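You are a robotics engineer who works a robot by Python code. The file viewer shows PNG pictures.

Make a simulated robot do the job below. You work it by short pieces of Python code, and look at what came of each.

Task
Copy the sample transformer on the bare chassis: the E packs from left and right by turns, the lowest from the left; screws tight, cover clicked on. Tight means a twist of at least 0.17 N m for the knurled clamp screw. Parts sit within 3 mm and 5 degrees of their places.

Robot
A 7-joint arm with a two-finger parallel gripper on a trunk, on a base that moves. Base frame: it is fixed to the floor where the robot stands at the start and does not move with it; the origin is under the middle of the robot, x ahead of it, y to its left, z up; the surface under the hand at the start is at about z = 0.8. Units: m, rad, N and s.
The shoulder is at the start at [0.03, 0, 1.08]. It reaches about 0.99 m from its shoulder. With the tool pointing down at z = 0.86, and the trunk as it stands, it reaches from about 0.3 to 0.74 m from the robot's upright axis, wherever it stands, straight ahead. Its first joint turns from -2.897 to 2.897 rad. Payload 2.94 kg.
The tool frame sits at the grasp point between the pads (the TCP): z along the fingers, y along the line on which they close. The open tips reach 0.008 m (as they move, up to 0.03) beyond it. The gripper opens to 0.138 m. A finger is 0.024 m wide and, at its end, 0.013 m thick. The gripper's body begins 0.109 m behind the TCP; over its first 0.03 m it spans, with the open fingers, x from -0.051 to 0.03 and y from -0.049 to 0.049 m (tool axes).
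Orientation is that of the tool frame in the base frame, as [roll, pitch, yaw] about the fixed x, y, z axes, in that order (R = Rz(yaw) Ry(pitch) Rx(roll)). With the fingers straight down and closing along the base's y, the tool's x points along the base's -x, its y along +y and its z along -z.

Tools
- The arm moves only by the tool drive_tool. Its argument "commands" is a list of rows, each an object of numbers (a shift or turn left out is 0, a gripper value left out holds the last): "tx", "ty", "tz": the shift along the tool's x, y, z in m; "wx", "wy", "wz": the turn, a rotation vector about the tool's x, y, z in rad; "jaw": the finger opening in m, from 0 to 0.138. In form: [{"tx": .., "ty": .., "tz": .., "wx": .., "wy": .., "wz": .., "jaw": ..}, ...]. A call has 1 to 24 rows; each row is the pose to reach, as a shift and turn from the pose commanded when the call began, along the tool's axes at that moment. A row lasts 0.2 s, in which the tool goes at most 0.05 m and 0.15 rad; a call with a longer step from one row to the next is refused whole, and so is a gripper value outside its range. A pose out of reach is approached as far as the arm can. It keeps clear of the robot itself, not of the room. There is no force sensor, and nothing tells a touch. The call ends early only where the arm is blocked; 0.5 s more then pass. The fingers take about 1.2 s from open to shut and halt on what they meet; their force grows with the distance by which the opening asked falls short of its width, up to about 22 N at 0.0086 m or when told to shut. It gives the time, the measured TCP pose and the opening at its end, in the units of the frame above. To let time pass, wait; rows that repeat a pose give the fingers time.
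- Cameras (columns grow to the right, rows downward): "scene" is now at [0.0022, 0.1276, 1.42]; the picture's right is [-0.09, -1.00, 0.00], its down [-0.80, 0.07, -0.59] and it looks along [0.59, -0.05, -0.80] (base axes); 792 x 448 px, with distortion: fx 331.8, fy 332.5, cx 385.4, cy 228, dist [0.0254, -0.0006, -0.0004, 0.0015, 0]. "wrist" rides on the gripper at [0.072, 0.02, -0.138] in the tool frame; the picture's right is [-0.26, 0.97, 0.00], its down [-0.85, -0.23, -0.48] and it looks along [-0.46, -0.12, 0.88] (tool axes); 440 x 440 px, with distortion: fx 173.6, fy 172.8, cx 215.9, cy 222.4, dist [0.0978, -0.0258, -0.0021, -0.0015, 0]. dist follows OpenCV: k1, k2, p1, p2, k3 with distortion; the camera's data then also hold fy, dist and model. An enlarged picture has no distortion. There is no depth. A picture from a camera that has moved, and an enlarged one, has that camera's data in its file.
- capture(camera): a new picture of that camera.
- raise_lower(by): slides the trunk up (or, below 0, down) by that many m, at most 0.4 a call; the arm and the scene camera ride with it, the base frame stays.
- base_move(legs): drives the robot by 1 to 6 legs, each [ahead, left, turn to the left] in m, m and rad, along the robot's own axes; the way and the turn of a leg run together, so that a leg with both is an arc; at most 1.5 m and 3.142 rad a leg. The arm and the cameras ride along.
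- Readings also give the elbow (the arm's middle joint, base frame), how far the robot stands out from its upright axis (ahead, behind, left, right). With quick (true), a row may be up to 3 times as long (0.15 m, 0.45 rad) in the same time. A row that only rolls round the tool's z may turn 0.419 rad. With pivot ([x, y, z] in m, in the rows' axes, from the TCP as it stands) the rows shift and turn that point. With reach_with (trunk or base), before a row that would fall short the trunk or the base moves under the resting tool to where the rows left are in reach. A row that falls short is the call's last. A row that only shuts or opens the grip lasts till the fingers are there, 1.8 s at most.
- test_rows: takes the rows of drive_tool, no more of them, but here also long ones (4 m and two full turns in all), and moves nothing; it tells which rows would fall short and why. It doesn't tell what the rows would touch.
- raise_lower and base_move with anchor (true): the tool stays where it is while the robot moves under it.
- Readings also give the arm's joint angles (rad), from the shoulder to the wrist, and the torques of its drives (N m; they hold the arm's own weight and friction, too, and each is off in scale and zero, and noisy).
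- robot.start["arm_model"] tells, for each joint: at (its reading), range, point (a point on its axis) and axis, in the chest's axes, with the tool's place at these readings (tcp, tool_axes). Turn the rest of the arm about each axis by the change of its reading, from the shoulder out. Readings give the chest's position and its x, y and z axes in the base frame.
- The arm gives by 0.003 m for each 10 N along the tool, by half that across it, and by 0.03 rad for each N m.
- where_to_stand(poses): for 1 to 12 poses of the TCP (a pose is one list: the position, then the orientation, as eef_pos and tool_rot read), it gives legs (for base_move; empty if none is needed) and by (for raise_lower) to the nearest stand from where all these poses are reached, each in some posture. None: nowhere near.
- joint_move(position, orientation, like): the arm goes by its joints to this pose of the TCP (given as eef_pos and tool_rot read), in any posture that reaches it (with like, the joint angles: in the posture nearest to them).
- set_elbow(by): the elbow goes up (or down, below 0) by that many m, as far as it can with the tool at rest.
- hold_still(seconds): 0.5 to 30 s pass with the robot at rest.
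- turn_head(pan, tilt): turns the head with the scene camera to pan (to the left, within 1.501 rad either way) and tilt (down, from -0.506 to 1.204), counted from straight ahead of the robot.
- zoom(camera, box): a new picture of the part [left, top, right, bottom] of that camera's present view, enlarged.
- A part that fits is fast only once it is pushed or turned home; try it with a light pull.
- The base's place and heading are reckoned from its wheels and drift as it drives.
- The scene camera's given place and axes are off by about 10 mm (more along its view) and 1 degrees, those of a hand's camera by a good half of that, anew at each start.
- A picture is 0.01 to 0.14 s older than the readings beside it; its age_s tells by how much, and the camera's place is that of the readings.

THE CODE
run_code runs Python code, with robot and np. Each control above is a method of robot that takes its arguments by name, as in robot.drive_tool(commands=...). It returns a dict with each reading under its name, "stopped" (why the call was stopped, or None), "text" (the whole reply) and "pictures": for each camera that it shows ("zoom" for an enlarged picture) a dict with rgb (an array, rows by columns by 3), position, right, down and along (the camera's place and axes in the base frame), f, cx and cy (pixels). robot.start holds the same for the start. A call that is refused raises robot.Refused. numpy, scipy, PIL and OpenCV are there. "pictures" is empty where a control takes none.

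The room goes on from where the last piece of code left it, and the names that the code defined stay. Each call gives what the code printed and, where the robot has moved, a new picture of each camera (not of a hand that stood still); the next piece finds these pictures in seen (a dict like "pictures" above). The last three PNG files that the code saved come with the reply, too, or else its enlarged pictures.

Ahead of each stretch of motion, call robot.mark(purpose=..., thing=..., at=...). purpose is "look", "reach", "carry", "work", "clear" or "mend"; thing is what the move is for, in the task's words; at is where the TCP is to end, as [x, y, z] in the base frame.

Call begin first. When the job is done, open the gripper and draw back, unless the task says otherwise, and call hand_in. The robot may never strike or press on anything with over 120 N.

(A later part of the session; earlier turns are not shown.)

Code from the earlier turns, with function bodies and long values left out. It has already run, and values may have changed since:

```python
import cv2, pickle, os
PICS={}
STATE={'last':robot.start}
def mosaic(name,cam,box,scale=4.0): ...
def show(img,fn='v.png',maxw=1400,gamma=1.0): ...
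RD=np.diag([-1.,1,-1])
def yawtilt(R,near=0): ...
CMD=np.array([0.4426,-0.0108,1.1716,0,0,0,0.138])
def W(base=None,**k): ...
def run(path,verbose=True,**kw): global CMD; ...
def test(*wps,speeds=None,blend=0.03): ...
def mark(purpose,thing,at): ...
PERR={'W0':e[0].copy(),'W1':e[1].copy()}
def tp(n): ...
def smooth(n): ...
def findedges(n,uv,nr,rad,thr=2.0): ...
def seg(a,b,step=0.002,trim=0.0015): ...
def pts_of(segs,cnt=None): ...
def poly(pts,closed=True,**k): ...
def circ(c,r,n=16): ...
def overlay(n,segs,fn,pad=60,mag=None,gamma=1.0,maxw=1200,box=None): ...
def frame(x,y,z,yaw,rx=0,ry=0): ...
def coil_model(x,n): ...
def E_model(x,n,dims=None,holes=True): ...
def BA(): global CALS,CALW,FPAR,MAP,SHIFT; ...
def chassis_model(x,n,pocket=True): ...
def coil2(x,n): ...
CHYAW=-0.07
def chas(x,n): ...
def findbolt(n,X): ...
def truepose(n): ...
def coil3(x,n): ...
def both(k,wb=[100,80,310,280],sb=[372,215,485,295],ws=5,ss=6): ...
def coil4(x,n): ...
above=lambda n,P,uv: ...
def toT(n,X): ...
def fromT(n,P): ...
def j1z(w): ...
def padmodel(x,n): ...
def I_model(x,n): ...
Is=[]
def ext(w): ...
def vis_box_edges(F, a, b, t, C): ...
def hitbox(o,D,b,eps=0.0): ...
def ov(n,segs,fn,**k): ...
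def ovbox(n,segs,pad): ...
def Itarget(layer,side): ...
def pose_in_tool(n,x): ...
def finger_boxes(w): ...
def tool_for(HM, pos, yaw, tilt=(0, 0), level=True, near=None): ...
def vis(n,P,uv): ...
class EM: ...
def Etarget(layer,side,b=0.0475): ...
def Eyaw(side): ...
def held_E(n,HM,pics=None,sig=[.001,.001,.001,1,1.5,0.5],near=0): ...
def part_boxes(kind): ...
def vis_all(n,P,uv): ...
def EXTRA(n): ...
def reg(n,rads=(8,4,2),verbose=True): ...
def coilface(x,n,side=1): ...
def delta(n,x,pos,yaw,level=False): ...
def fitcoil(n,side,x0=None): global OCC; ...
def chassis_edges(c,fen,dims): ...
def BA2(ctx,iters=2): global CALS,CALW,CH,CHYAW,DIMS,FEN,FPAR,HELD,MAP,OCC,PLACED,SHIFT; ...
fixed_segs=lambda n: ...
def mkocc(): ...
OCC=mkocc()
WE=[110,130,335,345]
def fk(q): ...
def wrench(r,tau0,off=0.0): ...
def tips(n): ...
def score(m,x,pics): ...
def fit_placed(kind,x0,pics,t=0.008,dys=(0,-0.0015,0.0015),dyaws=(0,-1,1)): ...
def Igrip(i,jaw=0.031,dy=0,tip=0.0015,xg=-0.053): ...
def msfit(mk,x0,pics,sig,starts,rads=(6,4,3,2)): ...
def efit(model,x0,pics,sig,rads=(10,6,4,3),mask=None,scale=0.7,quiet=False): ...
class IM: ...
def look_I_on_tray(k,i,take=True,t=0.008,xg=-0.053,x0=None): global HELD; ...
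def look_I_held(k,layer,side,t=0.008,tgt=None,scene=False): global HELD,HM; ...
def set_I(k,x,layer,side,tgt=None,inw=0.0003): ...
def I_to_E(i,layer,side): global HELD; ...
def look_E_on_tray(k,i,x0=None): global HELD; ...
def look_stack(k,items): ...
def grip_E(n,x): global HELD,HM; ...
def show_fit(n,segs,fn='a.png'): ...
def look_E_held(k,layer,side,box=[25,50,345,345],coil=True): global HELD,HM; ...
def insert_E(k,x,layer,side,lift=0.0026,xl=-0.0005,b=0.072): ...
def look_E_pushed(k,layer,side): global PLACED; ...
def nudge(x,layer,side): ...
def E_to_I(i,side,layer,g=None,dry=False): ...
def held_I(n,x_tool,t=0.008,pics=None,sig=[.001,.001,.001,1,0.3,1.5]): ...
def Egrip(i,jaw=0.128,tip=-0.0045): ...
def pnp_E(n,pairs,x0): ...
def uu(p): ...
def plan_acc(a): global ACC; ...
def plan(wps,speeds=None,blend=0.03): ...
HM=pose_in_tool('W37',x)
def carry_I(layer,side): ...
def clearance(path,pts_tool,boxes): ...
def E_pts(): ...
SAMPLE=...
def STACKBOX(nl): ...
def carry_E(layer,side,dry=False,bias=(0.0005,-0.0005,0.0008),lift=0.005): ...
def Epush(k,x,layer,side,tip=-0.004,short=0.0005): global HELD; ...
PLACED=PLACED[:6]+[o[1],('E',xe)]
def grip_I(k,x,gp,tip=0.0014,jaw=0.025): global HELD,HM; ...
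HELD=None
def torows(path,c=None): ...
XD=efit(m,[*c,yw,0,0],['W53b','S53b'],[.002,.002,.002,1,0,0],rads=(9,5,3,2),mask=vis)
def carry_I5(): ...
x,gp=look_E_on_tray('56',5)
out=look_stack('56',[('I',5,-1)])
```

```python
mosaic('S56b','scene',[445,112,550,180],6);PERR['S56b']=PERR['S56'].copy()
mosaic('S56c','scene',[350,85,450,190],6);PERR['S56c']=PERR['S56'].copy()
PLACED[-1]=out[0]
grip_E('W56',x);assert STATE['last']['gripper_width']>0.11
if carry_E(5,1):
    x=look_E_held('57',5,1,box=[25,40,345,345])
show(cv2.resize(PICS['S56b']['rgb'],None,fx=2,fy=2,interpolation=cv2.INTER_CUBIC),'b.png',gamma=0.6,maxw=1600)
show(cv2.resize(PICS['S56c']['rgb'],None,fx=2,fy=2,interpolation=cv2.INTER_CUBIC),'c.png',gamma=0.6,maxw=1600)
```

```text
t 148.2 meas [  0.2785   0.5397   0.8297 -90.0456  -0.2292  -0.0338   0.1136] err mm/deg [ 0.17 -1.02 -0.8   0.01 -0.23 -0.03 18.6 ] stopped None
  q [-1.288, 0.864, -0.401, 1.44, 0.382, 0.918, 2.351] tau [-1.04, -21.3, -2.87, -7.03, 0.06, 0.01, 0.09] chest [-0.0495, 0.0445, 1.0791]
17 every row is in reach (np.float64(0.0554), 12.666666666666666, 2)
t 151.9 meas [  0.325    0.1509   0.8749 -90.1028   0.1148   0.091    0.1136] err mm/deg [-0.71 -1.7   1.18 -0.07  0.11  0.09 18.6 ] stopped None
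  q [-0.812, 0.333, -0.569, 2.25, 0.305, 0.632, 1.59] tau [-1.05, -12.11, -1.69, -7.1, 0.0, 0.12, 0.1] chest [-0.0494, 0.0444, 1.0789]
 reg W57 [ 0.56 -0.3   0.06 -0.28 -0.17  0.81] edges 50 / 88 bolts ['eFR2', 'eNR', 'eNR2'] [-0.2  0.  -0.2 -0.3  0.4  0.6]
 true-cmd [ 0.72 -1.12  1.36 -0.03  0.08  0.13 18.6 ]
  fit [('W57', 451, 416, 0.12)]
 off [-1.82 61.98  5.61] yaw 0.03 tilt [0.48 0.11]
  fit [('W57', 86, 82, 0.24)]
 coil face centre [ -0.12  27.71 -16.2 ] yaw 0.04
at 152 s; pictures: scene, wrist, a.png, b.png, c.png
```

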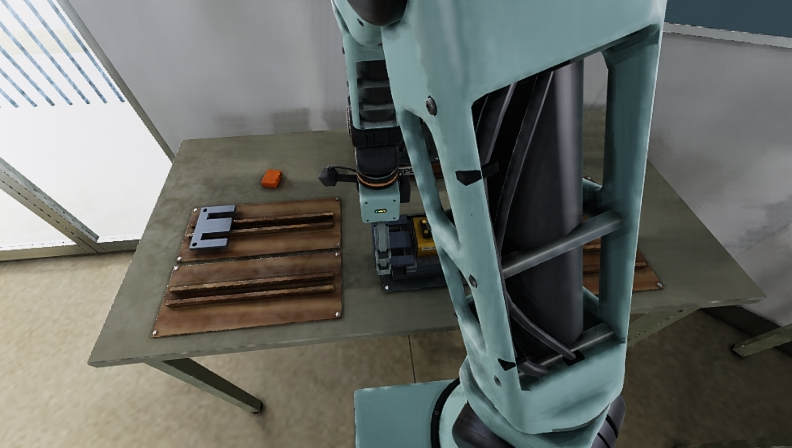

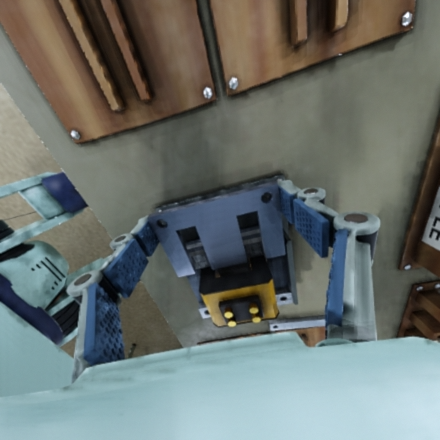

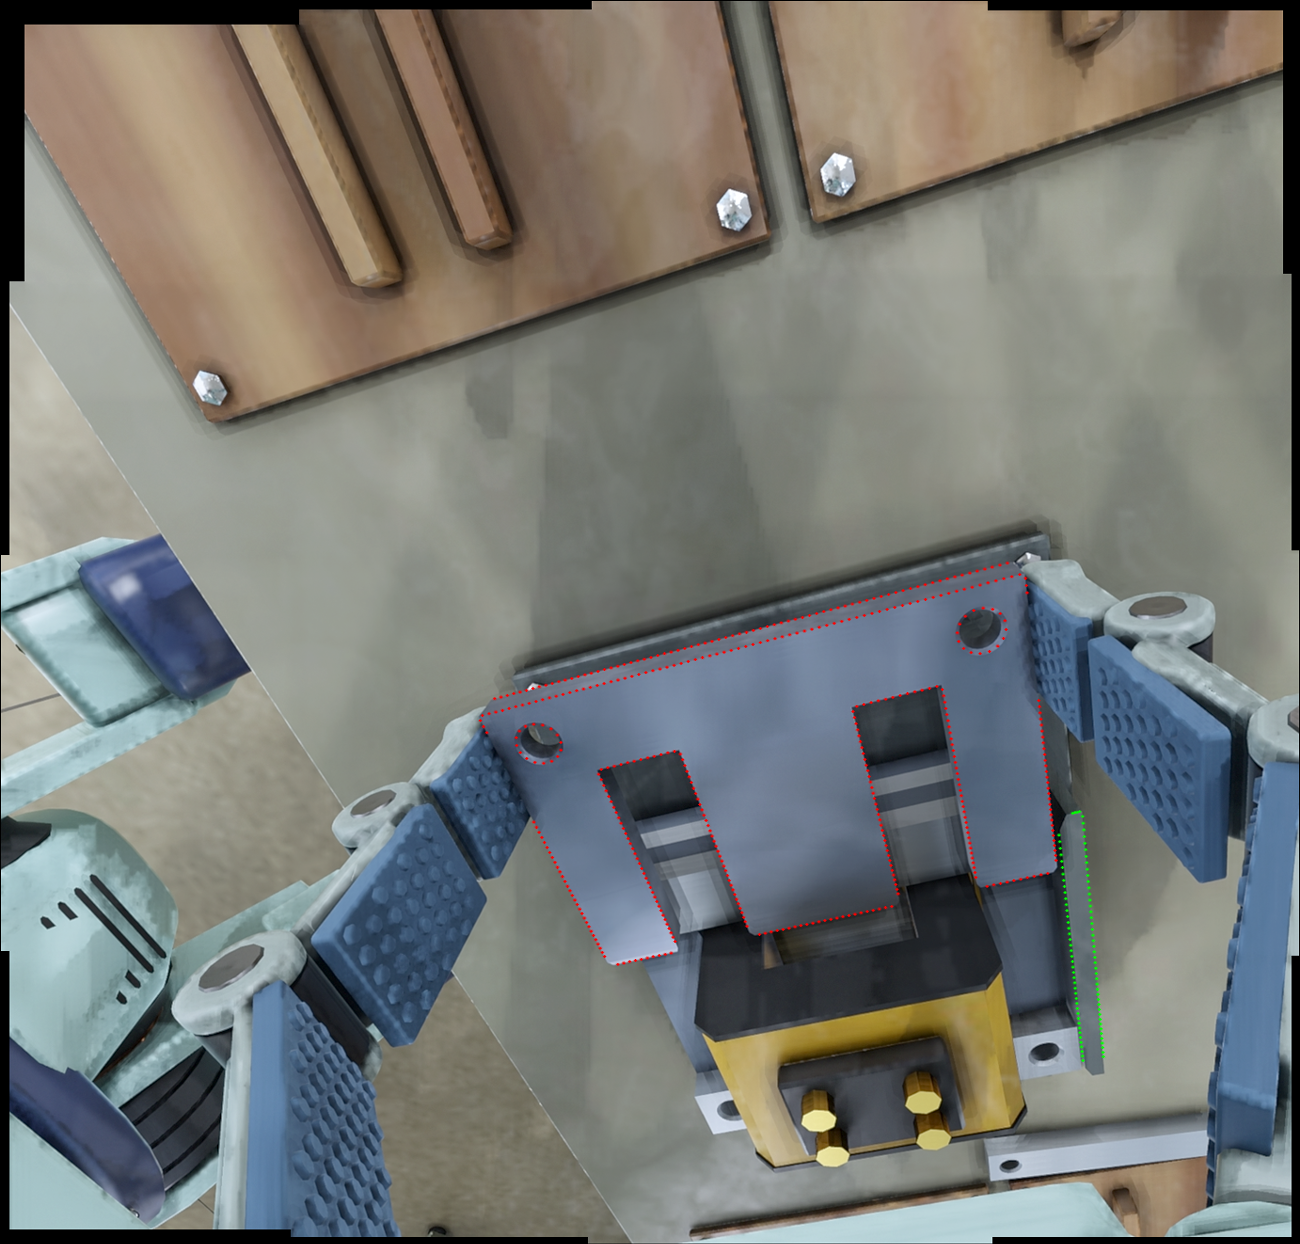

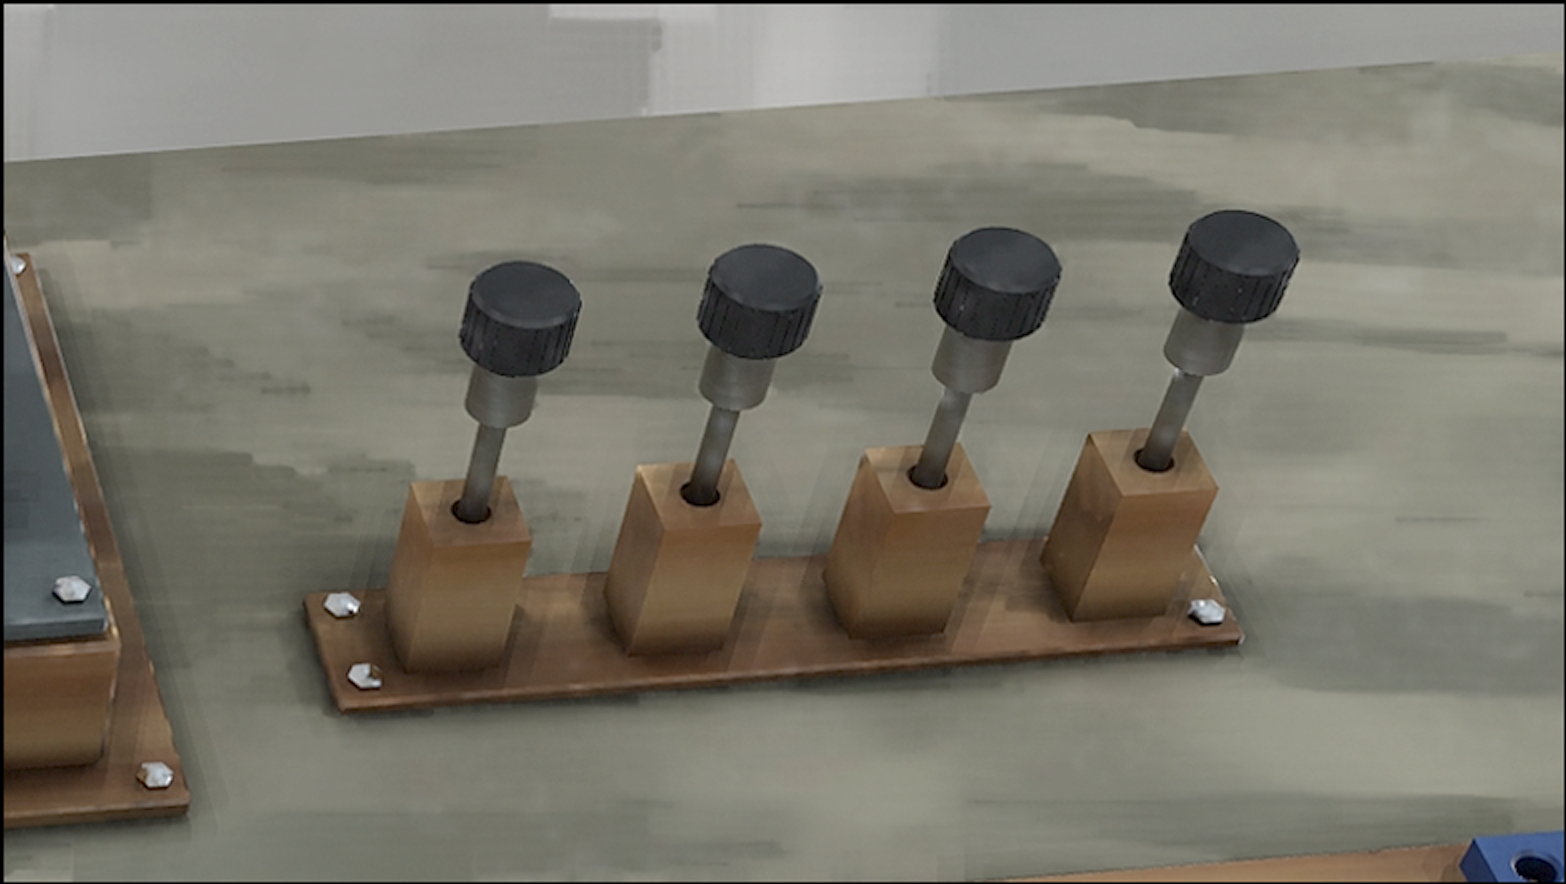

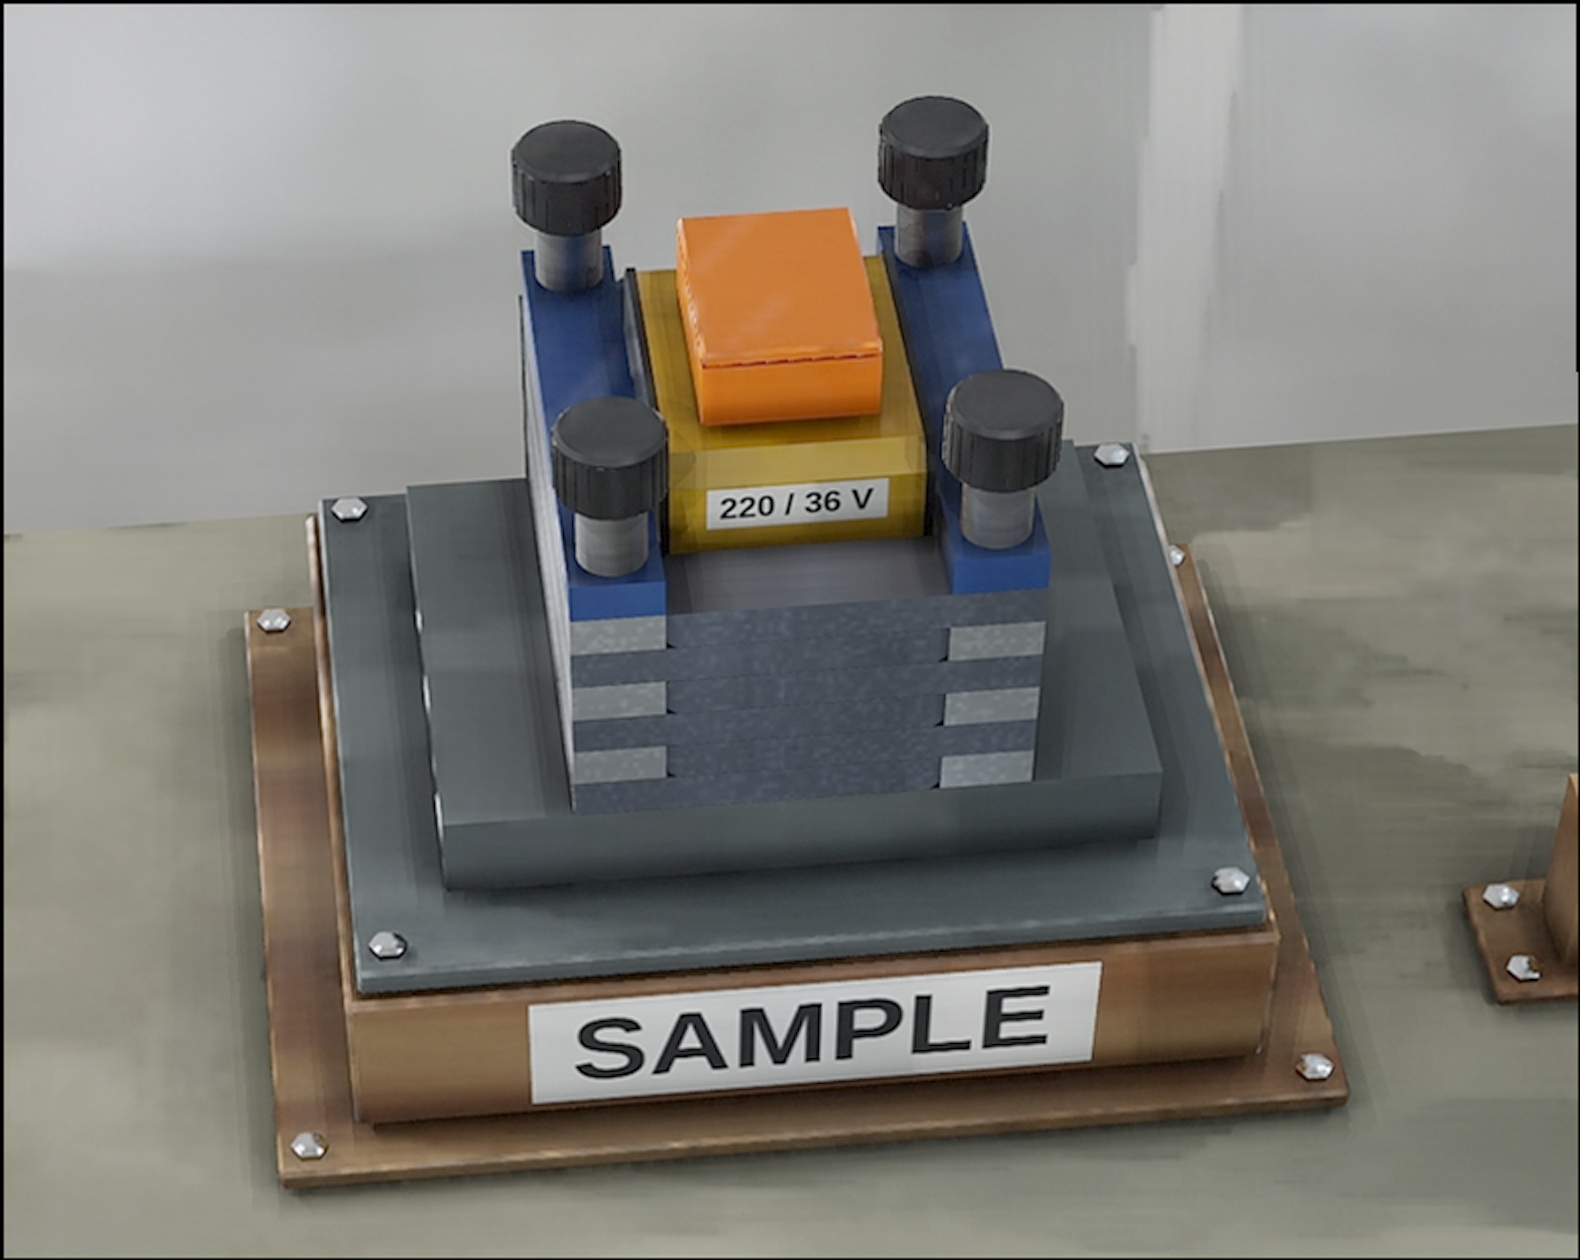

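```python
insert_E('57',x,5,1,lift=0.0026,xl=-0.0003,b=0.077)
x=look_E_held('58',5,1,box=WE)
```

```text
t 153.4 meas [  0.3272   0.1197   0.8691 -90.0455  -0.1147  -0.0912   0.1136] err mm/deg [-0.41 -0.43  1.17  0.02 -0.11 -0.09 18.6 ] stopped None
  q [-0.737, 0.335, -0.574, 2.276, 0.314, 0.606, 1.497] tau [-0.23, -11.43, -1.67, -5.93, 0.07, 0.31, -0.01] chest [-0.0494, 0.0446, 1.0789]
 reg W58 [ 0.32  0.07 -0.12 -0.04  0.07  0.15] edges 107 / 144 bolts ['cFL', 'cNL'] [-1.5  0.4 -0.2 -1.2]
 true-cmd [ 0.1   0.7   1.77  0.05 -0.12 -0.05 18.6 ]
  fit [('W58', 371, 346, 0.12)]
 off [-0.46 31.36  0.21] yaw 0.02 tilt [ 0.15 -0.02]
  fit [('W58', 80, 77, 0.2)]
 coil face centre [ -0.37  27.65 -16.2 ] yaw 0.22
at 153 s; pictures: scene, wrist, a.png
```

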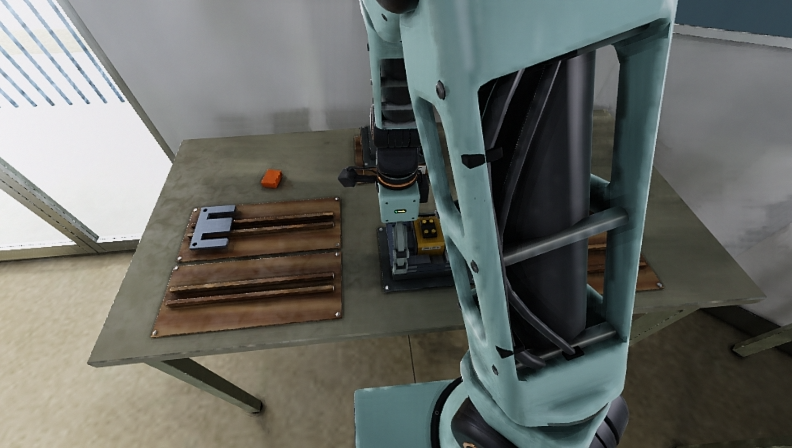

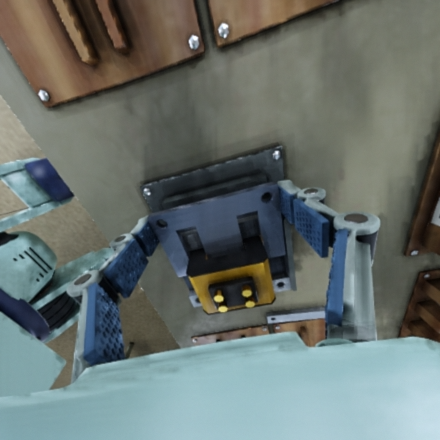

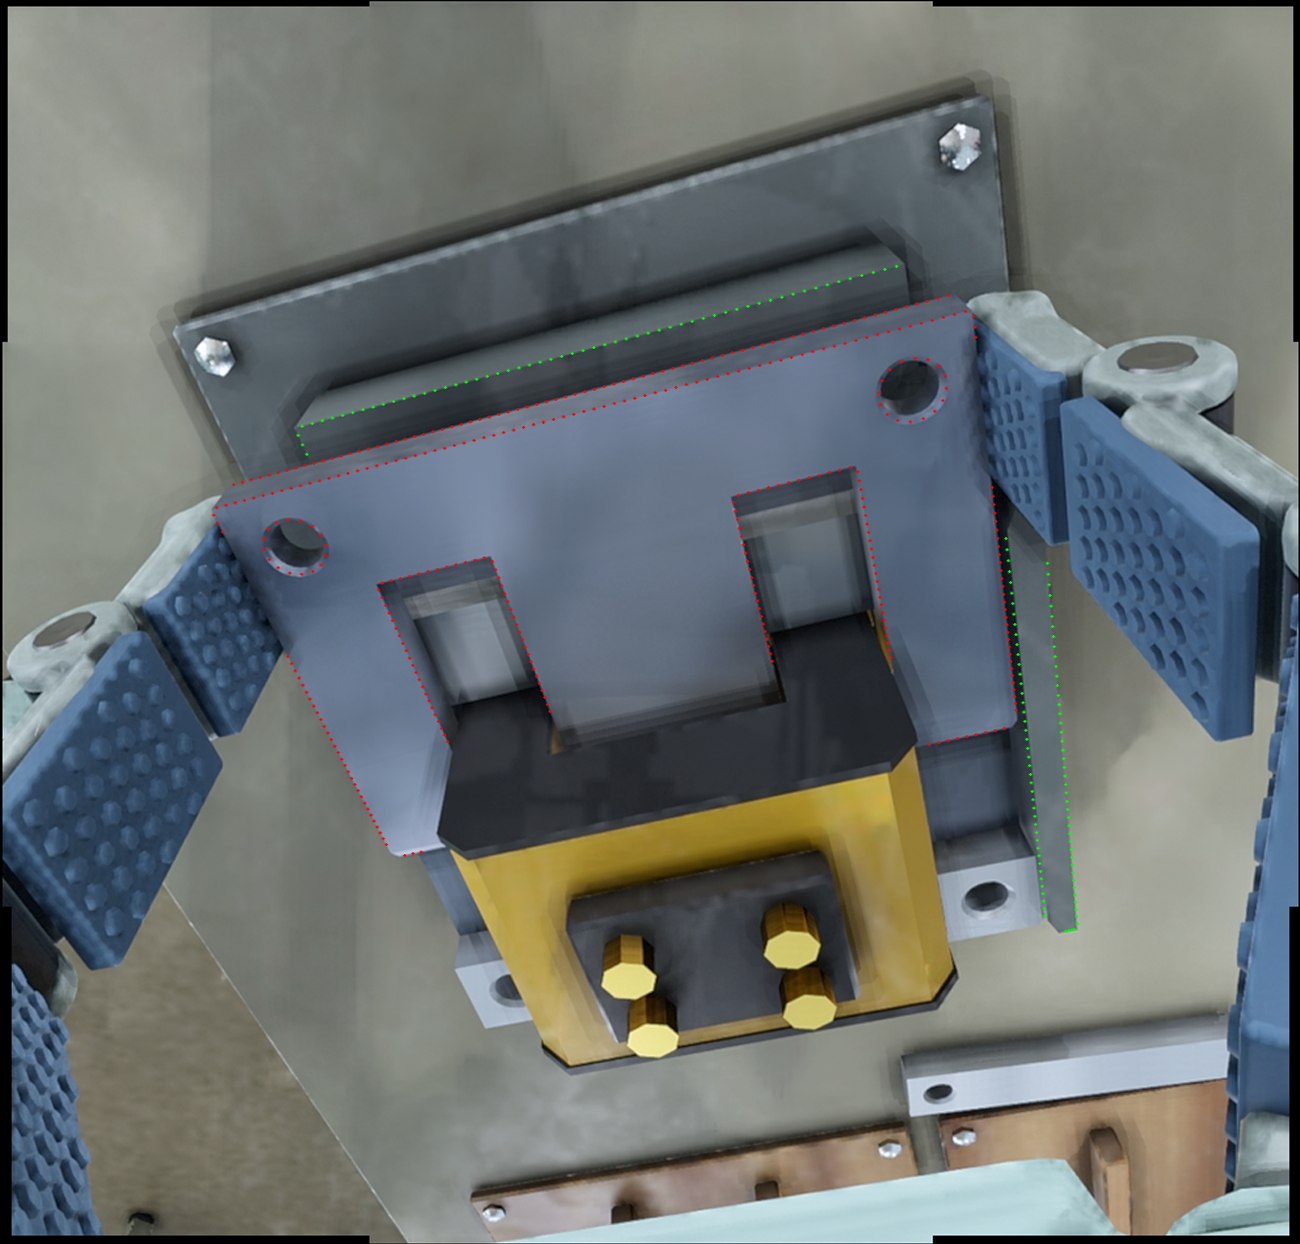

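```python
Epush('58',x,5,1,tip=-0.004,short=0.0002)
x=look_E_pushed('59',5,1)
```

```text
t 157.9 meas [  0.3284   0.1168   0.8809 -90.0456  -0.0002  -0.2058   0.0642] err mm/deg [ 0.28 -0.04  0.    0.11 -0.   -0.21  0.2 ] stopped None
  q [-0.74, 0.304, -0.592, 2.267, 0.284, 0.637, 1.511] tau [0.61, -10.18, -1.98, -5.91, -0.27, 0.09, -0.04] chest [-0.0495, 0.0447, 1.0789]
 reg W59 [ 0.01 -0.92  0.11 -0.08 -0.01 -0.11] edges 55 / 55 bolts ['cFL', 'cNL'] [-0.3 -0.2 -0.2 -1.2]
 true-cmd [ 0.82 -0.21  0.85  0.15  0.03 -0.19  0.2 ]
  score 109 of 134
 off [ 0.04 -0.4   0.  ] yaw 0.01 back in tool [-0.0119 -0.0007  0.0167]
 tips [array([32.9, 48.5, 28.4]), array([-31.3,  48.5,  28.2])]
at 158 s; pictures: scene, wrist, a.png
```

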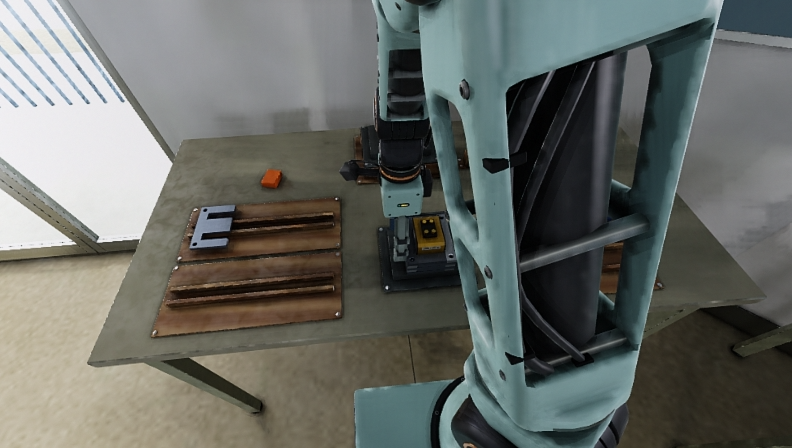

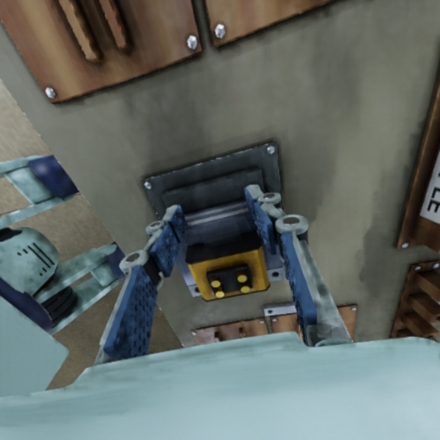

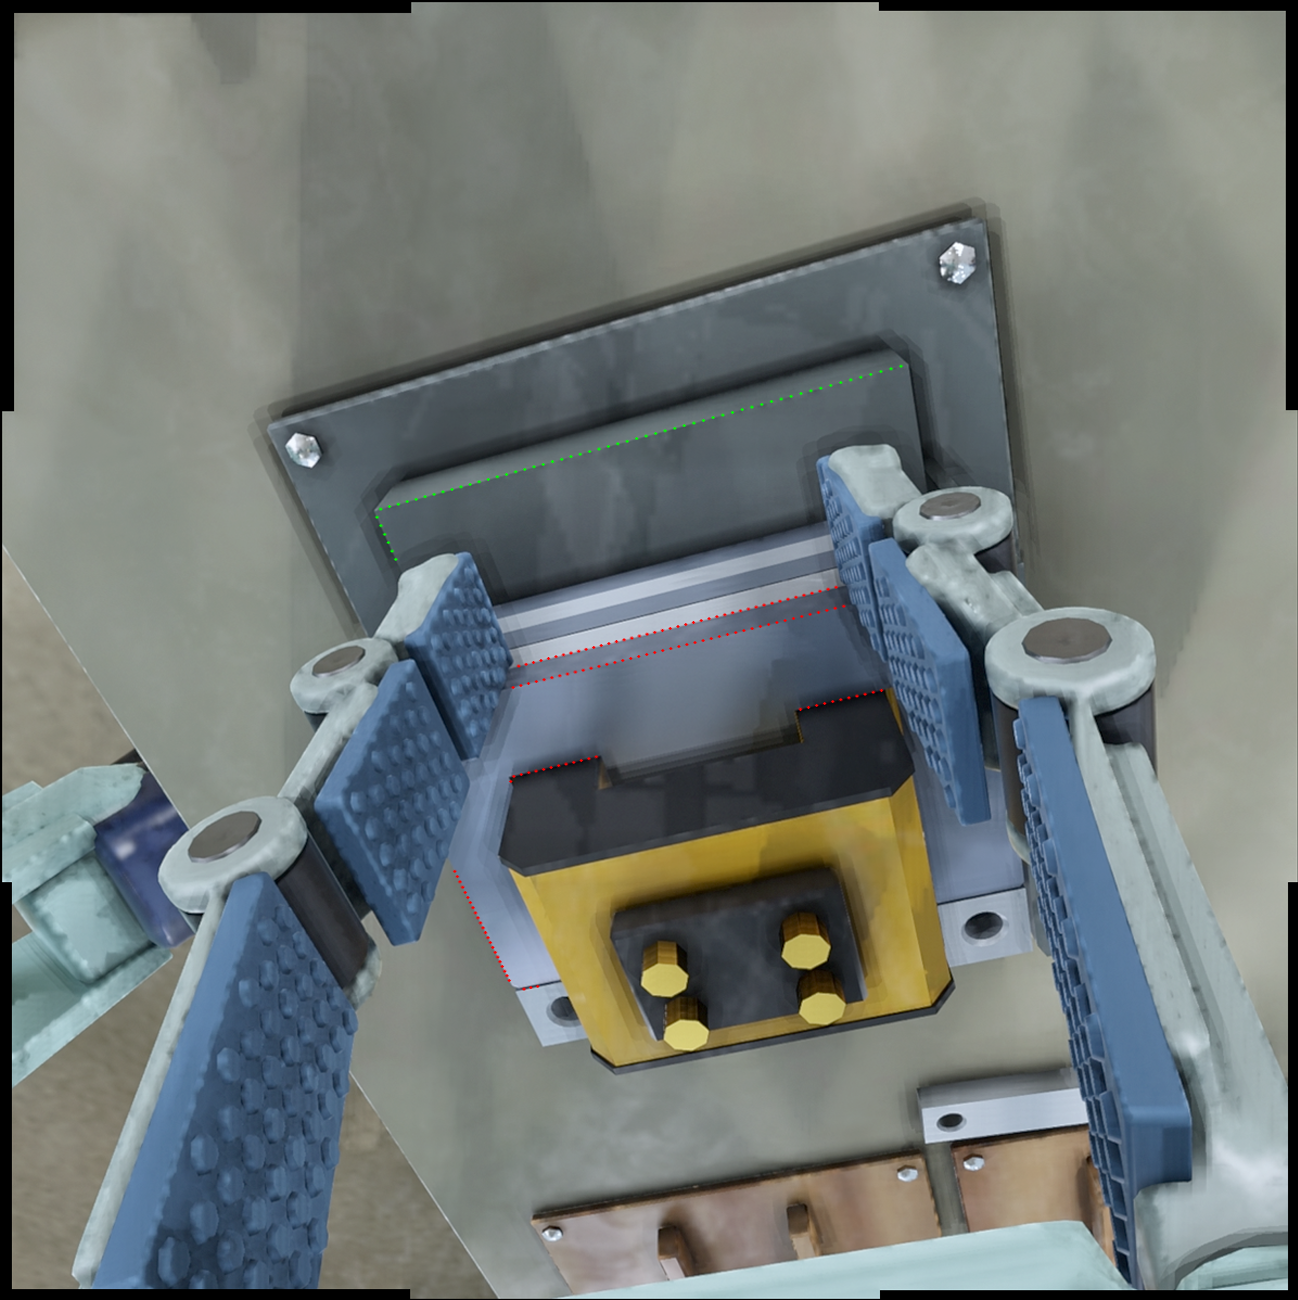

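```python
PLACED.append(('E',x));LAYERS=5
def Bgrip(xb,tip=0.003,jaw=0.127,dy=0.0,s=-1):
    F=frame(*xb[:4]);p=F(0,dy,0);return W(p=[p[0],p[1],xb[2]-0.008+tip+ext(0.1145)],yaw=90*s+xb[3],tx=0,ty=0,jaw=jaw)
def look_B(k,x0,box=[110,120,345,300]):
    global HELD
    HELD=None;n='W'+k;mosaic(n,'wrist',box,5);reg(n);print(' true-cmd',np.round((truepose(n)-CMD)*[1e3,1e3,1e3,1,1,1,1e3],2))
    m=IM();x=efit(m,x0,[n],[.0012,.0012,.0007,1,0,0],rads=(9,5,3,2),mask=vis);F=frame(*x[:6]);gp=toT(n,F(0,0,-0.008))
    print(' centre of underside in tool mm',np.round(gp*1e3,2),'tips above underside',round((gp[2]-ext(0.1145))*1e3,2),'yaw',round((x[3]-truepose(n)[3])%180-90,2),'vs map',np.round((x-x0)[:3]*1e3,2))
    ov(n,m(x,n),'a.png',maxw=1100,gamma=0.8);return x,gp
g=Bgrip(XD,tip=0.0032,dy=0.0015)-np.array([0,-0.0006,0.0010,0,0,0,0])
wps=[W(dy=0.006,dz=0.002),W(dy=0.010,z=0.952),W(g,y=-0.07,x=0.395,z=0.945),W(g,dz=0.045),g];sp=[0.015,0.04,0.047,0.045,0.018];bl=[0.004,0.025,0.04,0.025]
p=plan(wps,sp,bl);i=np.argmax(p[:,2]>0.93);p[:i,6]=0.064;p[i:,6]=0.127
print(np.round(p,4));test(*wps,speeds=sp,blend=bl)
```

```text
[[  0.3281   0.1221   0.8836 -90.1571   0.       0.       0.064 ]
 [  0.3281   0.1239   0.9013 -90.1571   0.       0.       0.064 ]
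 [  0.3282   0.1255   0.9307 -90.1599   0.       0.       0.127 ]
 [  0.3379   0.0982   0.951  -90.7189   0.       0.       0.127 ]
 [  0.3528   0.0543   0.9494 -91.5798   0.       0.       0.127 ]
 [  0.3677   0.0103   0.9479 -92.4407   0.       0.       0.127 ]
 [  0.3826  -0.0336   0.9463 -93.3015   0.       0.       0.127 ]
 [  0.396   -0.0746   0.9327 -93.9158   0.       0.       0.127 ]
 [  0.4047  -0.1043   0.9008 -94.0159   0.       0.       0.127 ]
 [  0.4109  -0.1261   0.8688 -94.0159   0.       0.       0.127 ]
 [  0.4124  -0.1312   0.8444 -94.0159   0.       0.       0.127 ]
 [  0.4124  -0.1312   0.8278 -94.0159   0.       0.       0.127 ]
 [  0.4124  -0.1312   0.8212 -94.0159   0.       0.       0.127 ]]
13 rows: every row is in reach
at 158 s; pictures: scene, wrist
```

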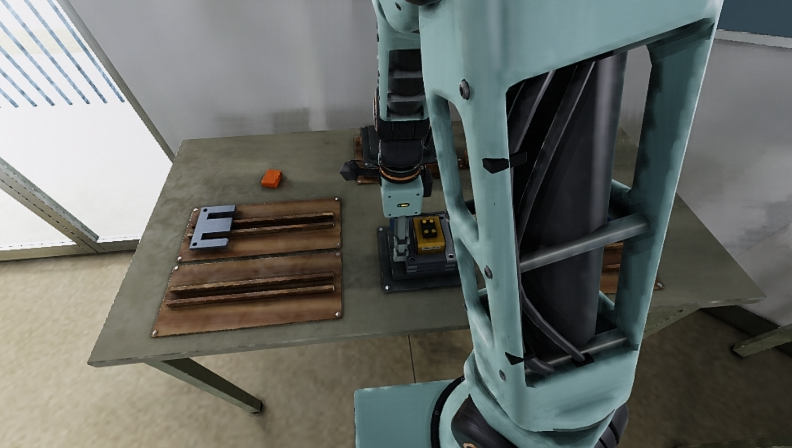

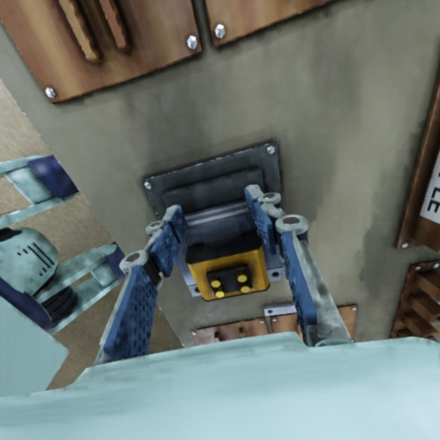

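```python
mark('mend','dropped I bar (for layer 6)',g);run(p)
x,gp=look_B('60',XD)
out=look_stack('60',[('E',5,1),('I',5,-1)])
```

```text
t 160.9 meas [  0.4103  -0.133    0.8205 -93.9418  -0.2263   0.0496   0.1262] err mm/deg [-2.06 -1.81 -0.73  0.07 -0.23  0.05 -0.8 ] stopped None
  q [-0.068, 0.686, -0.574, 1.913, 0.553, 0.705, 0.801] tau [-0.42, -16.9, -3.11, -5.61, 0.14, -0.02, 0.0] chest [-0.0495, 0.0445, 1.0794]
 reg W60 [ 0.33 -0.35  0.07 -0.02  0.02  0.11] edges 0 / 0 bolts ['i3', 'i5'] [ 0.1 -0.2  0.1  0.4]
 true-cmd [-1.35 -0.97 -0.31  0.13 -0.23  0.08 -0.8 ]
  fit [('W60', 298, 276, 0.21)]
 centre of underside in tool mm [-1.35  0.95 20.29] tips above underside 2.37 yaw -0.24 vs map [-0.42 -0.37 -0.47]
 reg S60 [ 0.16  0.09  0.05 -0.01 -0.   -0.01] edges 237 / 253 bolts ['cFL', 'cFR', 'cNL', 'cNR'] [0.1 0.2 0.2 0.2 0.  0.1 0.1 0.3]
  score 116 of 228
  E 5 [-0.04 -0.67  0.  ] 0.48
  score 158 of 190
  I 5 [ 0.23 -0.57  0.  ] -0.06
at 161 s; pictures: scene, wrist, a.png, b.png
```

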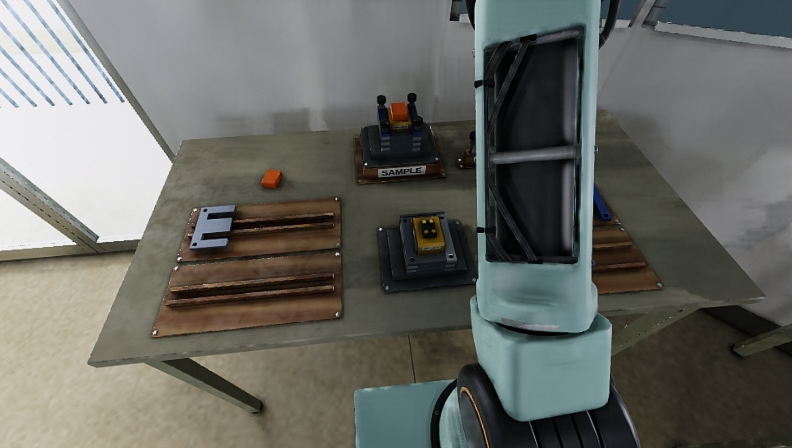

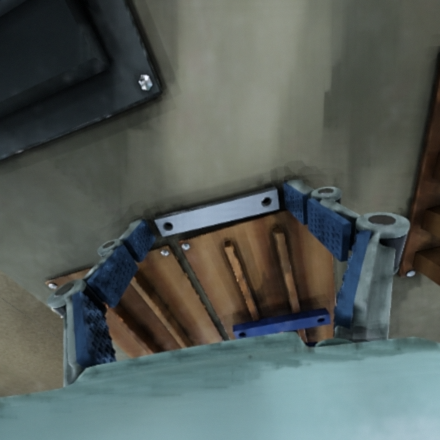

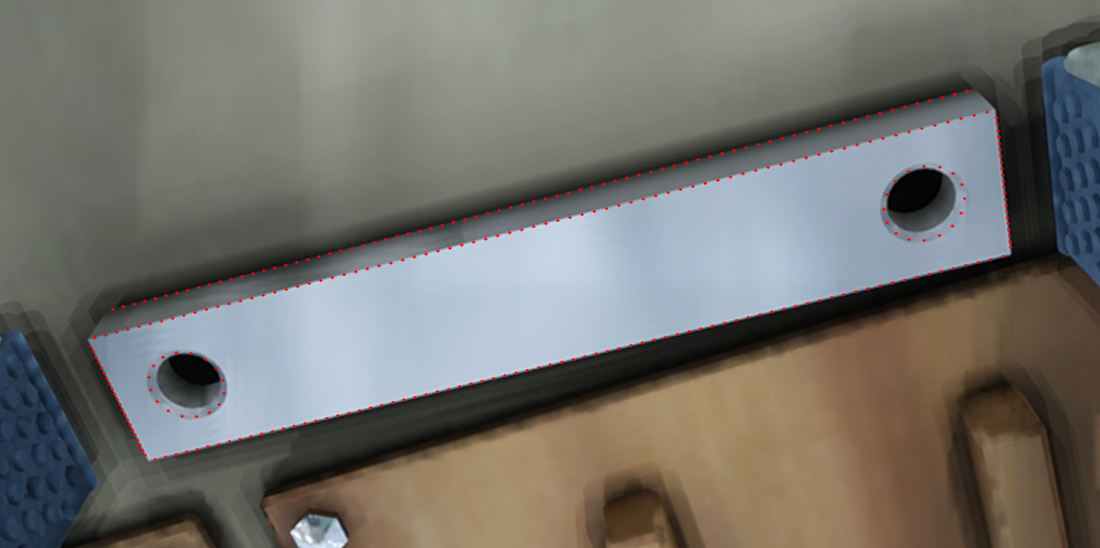

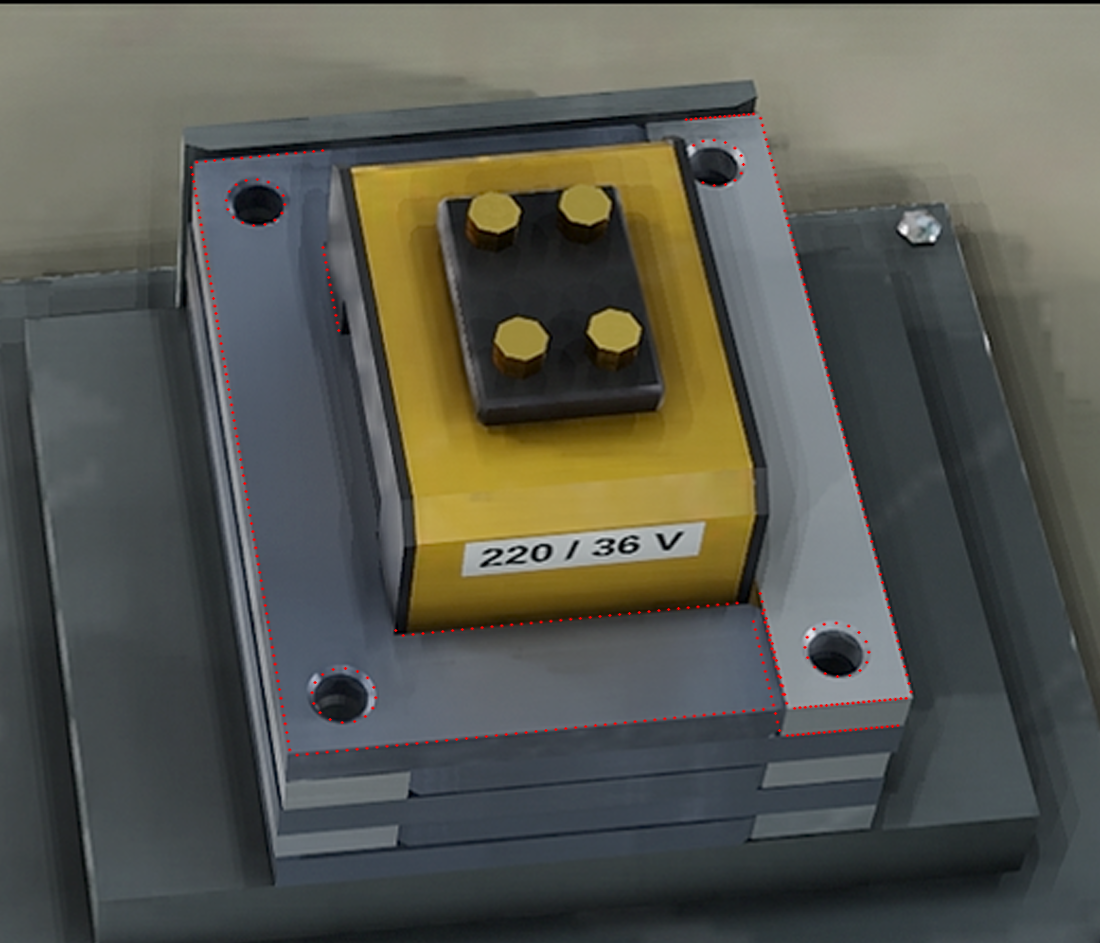

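```python
PLACED[-2]=out[1]
RB=np.array([[0,1,0],[1,0,0],[0,0,-1.]])
def grip_B(k,x,gp,tip=None,s=-1):
    global HM,HELD
    T,R=tp('W'+k);d=np.zeros(3)
    if tip is not None: d=R@np.array([0,gp[1],gp[2]-ext(0.1145)-tip])
    if np.abs(d).max()>0.0007: run([W(dx=d[0],dy=d[1],dz=d[2],jaw=0.122)],verbose=False)
    else: d=np.zeros(3)
    run([W(jaw=0.095)])
    if STATE['last']['gripper_width']<0.11: raise RuntimeError('no grip')
    HM=pose_in_tool('W'+k,x);HM[:3,3]-=R.T@d;HM[1,3]=0;HM[:3,:3]=RB*np.array([-s,-s,1]);HELD=('I',HM)
grip_B('60',x,gp,tip=0.0032)
print(HM)
t1=tool_for(HM,Itarget(6,1),CHYAW,level=False,near=-90);hv=W(t1,dy=0.005,dz=0.005);print(t1)
wps=[W(dz=0.04),W(hv,x=0.385,y=-0.05,z=0.942),W(hv,dy=0.012,z=0.942),W(hv,dy=0.004,dz=0.018),hv];sp=[0.016,0.035,0.032,0.022,0.012];bl=[0.018,0.04,0.018,0.008]
p=plan(wps,sp,bl);print(np.round(p,4))
def B_pts():
    P=np.array([[a,b,c] for a in np.linspace(-0.057,0.057,20) for b in(-0.0095,0.0095) for c in(0,-0.008)]);return P@HM[:3,:3].T+HM[:3,3]
print(clearance(p[:-3],B_pts(),OCC+SAMPLE+[STACKBOX(5)]));test(*wps,speeds=sp,blend=bl)
```

```text
t 162.3 meas [  0.4142  -0.1321   0.8228 -93.942   -0.2184   0.164    0.114 ] err mm/deg [ 0.89 -0.85  0.74  0.07 -0.22  0.16 19.  ] stopped None
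  q [-0.07, 0.688, -0.576, 1.906, 0.552, 0.71, 0.806] tau [-0.52, -16.51, -3.15, -5.75, 0.15, -0.04, 0.04] chest [-0.0496, 0.0446, 1.0794]
[[ 0.      1.      0.     -0.0014]
 [ 1.      0.      0.      0.    ]
 [ 0.      0.     -1.      0.0131]
 [ 0.      0.      0.      1.    ]]
[  0.3282   0.097    0.8862 -90.0371   0.       0.       0.095 ]
[[  0.4133  -0.1313   0.8285 -94.0159   0.       0.       0.095 ]
 [  0.4133  -0.1313   0.8436 -94.0159   0.       0.       0.095 ]
 [  0.4118  -0.127    0.8631 -93.8073   0.       0.       0.095 ]
 [  0.4046  -0.1063   0.8866 -92.7934   0.       0.       0.095 ]
 [  0.3964  -0.0826   0.9099 -91.6334   0.       0.       0.095 ]
 [  0.3875  -0.0573   0.9304 -90.6151   0.       0.       0.095 ]
 [  0.3775  -0.0282   0.9407 -90.1015   0.       0.       0.095 ]
 [  0.3672   0.0015   0.942  -90.0371   0.       0.       0.095 ]
 [  0.3569   0.0311   0.942  -90.0371   0.       0.       0.095 ]
 [  0.3467   0.0607   0.942  -90.0371   0.       0.       0.095 ]
 [  0.3364   0.0903   0.942  -90.0371   0.       0.       0.095 ]
 [  0.3284   0.1108   0.9309 -90.0371   0.       0.       0.095 ]
 [  0.3282   0.1063   0.9104 -90.0371   0.       0.       0.095 ]
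 [  0.3282   0.1034   0.8972 -90.0371   0.       0.       0.095 ]
 [  0.3282   0.102    0.8912 -90.0371   0.       0.       0.095 ]]
(np.float64(0.0168), 9.333333333333334, 1)
15 rows: every row is in reach
at 162 s; pictures: scene, wrist
```

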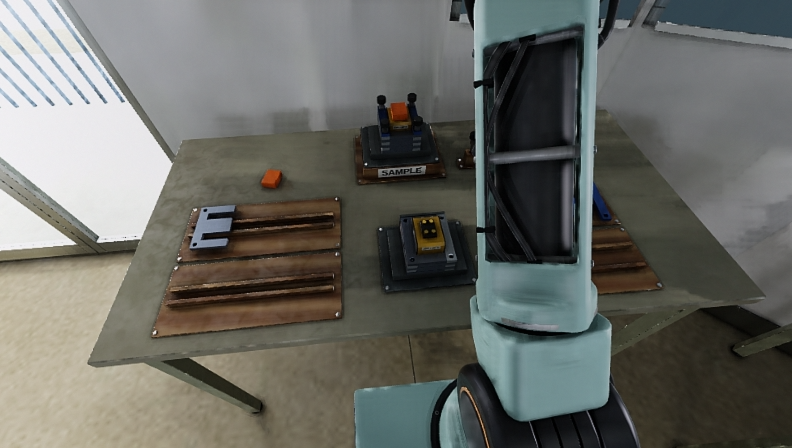

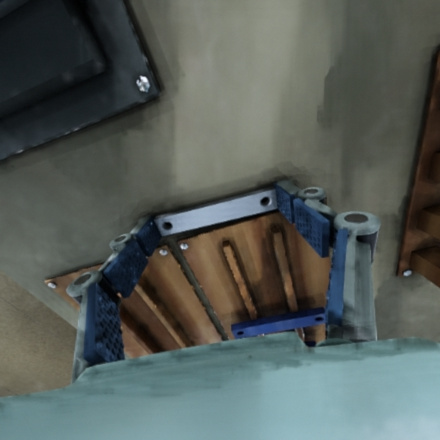

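```python
H0=HELD
x,gp=look_B('61',x);HM=pose_in_tool('W61',x);HELD=('I',HM);print(HM)
```

```text
reg W61 [ 0.09 -0.57  0.26 -0.05  0.05  0.14] edges 0 / 0 bolts ['i3', 'i5'] [-0.2 -0.1  0.4  0.5]
 true-cmd [ 0.27 -0.33  1.28  0.15 -0.23  0.17 19.  ]
  fit [('W61', 263, 176, 0.3)]
 centre of underside in tool mm [-2.04 -1.31 23.65] tips above underside 5.73 yaw -0.08 vs map [ 0.22  0.04 -0.94]
[[-0.0014  1.     -0.0042 -0.0021]
 [ 1.      0.0013 -0.0027 -0.0013]
 [-0.0027 -0.0042 -1.      0.0157]
 [ 0.      0.      0.      1.    ]]
at 162 s; pictures: a.png
```

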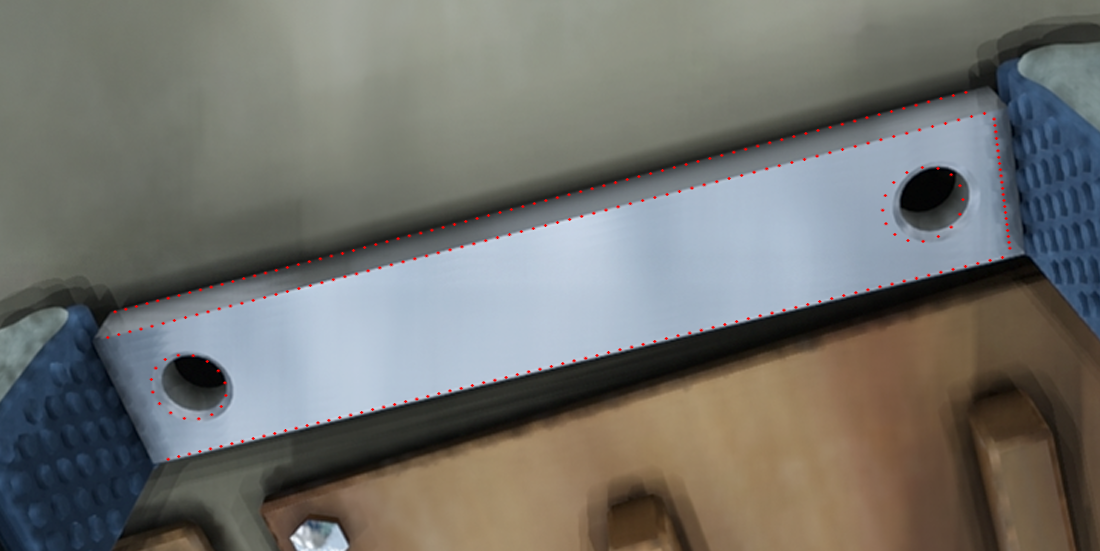

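```python
def held_B(n,H,sig=[.001,.001,.001,0.7,0.7,0.4]):
    T,R=tp(n);Rw=R@H[:3,:3];o=T+R@H[:3,3];y,tl=yawtilt(Rw@RD,0)
    st=[np.array([*(R@np.array([a,0,c])),0,0,0]) for a in(-0.001,0,0.001) for c in(-0.001,0,0.001)]
    return msfit(IM,[*o,y,*tl],[n],sig,st,rads=(8,5,3,2))
x,m=held_B('W61',H0[1]);HM=pose_in_tool('W61',x);HELD=('I',HM);print(x,HM);print('tips above underside',(HM[2,3]+0.008-ext(0.114))*1e3)
ov('W61',m(x,'W61'),'a.png',maxw=1100,gamma=0.8);
```

```text
score 248 of 279
[ 0.4138 -0.1328  0.8101 -3.9745 -0.3317  0.1097] [[-0.0018  1.      0.0017 -0.0011]
 [ 1.      0.0018 -0.0012  0.0003]
 [-0.0012  0.0017 -1.      0.0132]
 [ 0.      0.      0.      1.    ]]
tips above underside 3.1357142744291195
at 162 s; pictures: a.png
```

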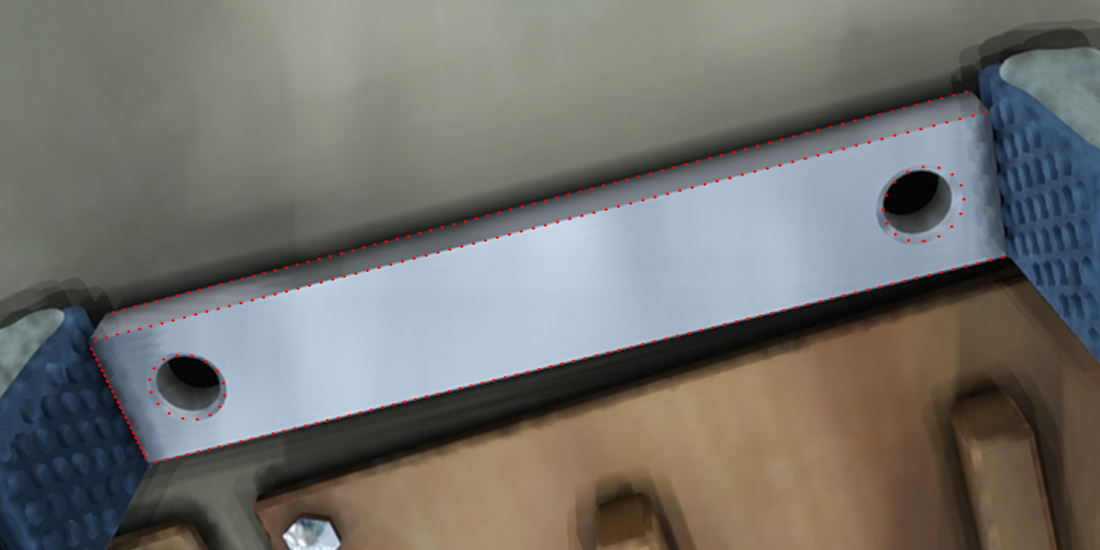

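```python
HM[:3,3]=[-0.0013,0,0.0138];HM[:3,:3]=RB;HELD=('I',HM)
def look_B_held(k,layer,side,box=[95,110,355,325],tgt=None):
    global HM,HELD
    both(k,wb=box,ws=5,sb=None);n='W'+k
    x,m=held_B(n,HM);tg=Itarget(layer,side) if tgt is None else tgt
    print(' off',np.round((x[:3]-tg)*1e3,2),'yaw',round(x[3]-CHYAW,2),'tilt',np.round(x[4:6],2))
    HM=pose_in_tool(n,x);HELD=('I',HM);print(' in tool',np.round(HM[:3,3]*1e3,2));tips(n)
    show_fit(n,m(x,n));return x
mark('carry','I bar 6',t1);run(p)
if STATE['last']['gripper_width']<0.11: raise RuntimeError('lost')
x=look_B_held('62',6,1)
```

```text
t 165.7 meas [  0.3294   0.099    0.8905 -90.0456   0.0574   0.0912   0.114 ] err mm/deg [ 1.18 -3.02 -0.66 -0.01  0.06  0.09 19.  ] stopped None
  q [-0.75, 0.281, -0.648, 2.267, 0.274, 0.667, 1.475] tau [-0.94, -10.29, -1.47, -6.32, -0.02, 0.02, 0.1] chest [-0.0493, 0.0446, 1.0792]
 reg W62 [-0.25  0.58 -0.14  0.27 -0.35 -0.89] edges 124 / 135 bolts ['cFL', 'cNL'] [ 1.  -0.8 -0.6 -1.3]
 true-cmd [ 0.98 -1.32  0.13 -0.07  0.02  0.12 19.  ]
  score 230 of 279
 off [1.3  3.82 4.8 ] yaw -0.19 tilt [-0.12  0.18]
 in tool [-1.25  0.35 13.44]
 tips [array([57.9, 32.5, 48. ]), array([-56.1,  32.7,  48.3])]
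at 166 s; pictures: scene, wrist, a.png
```

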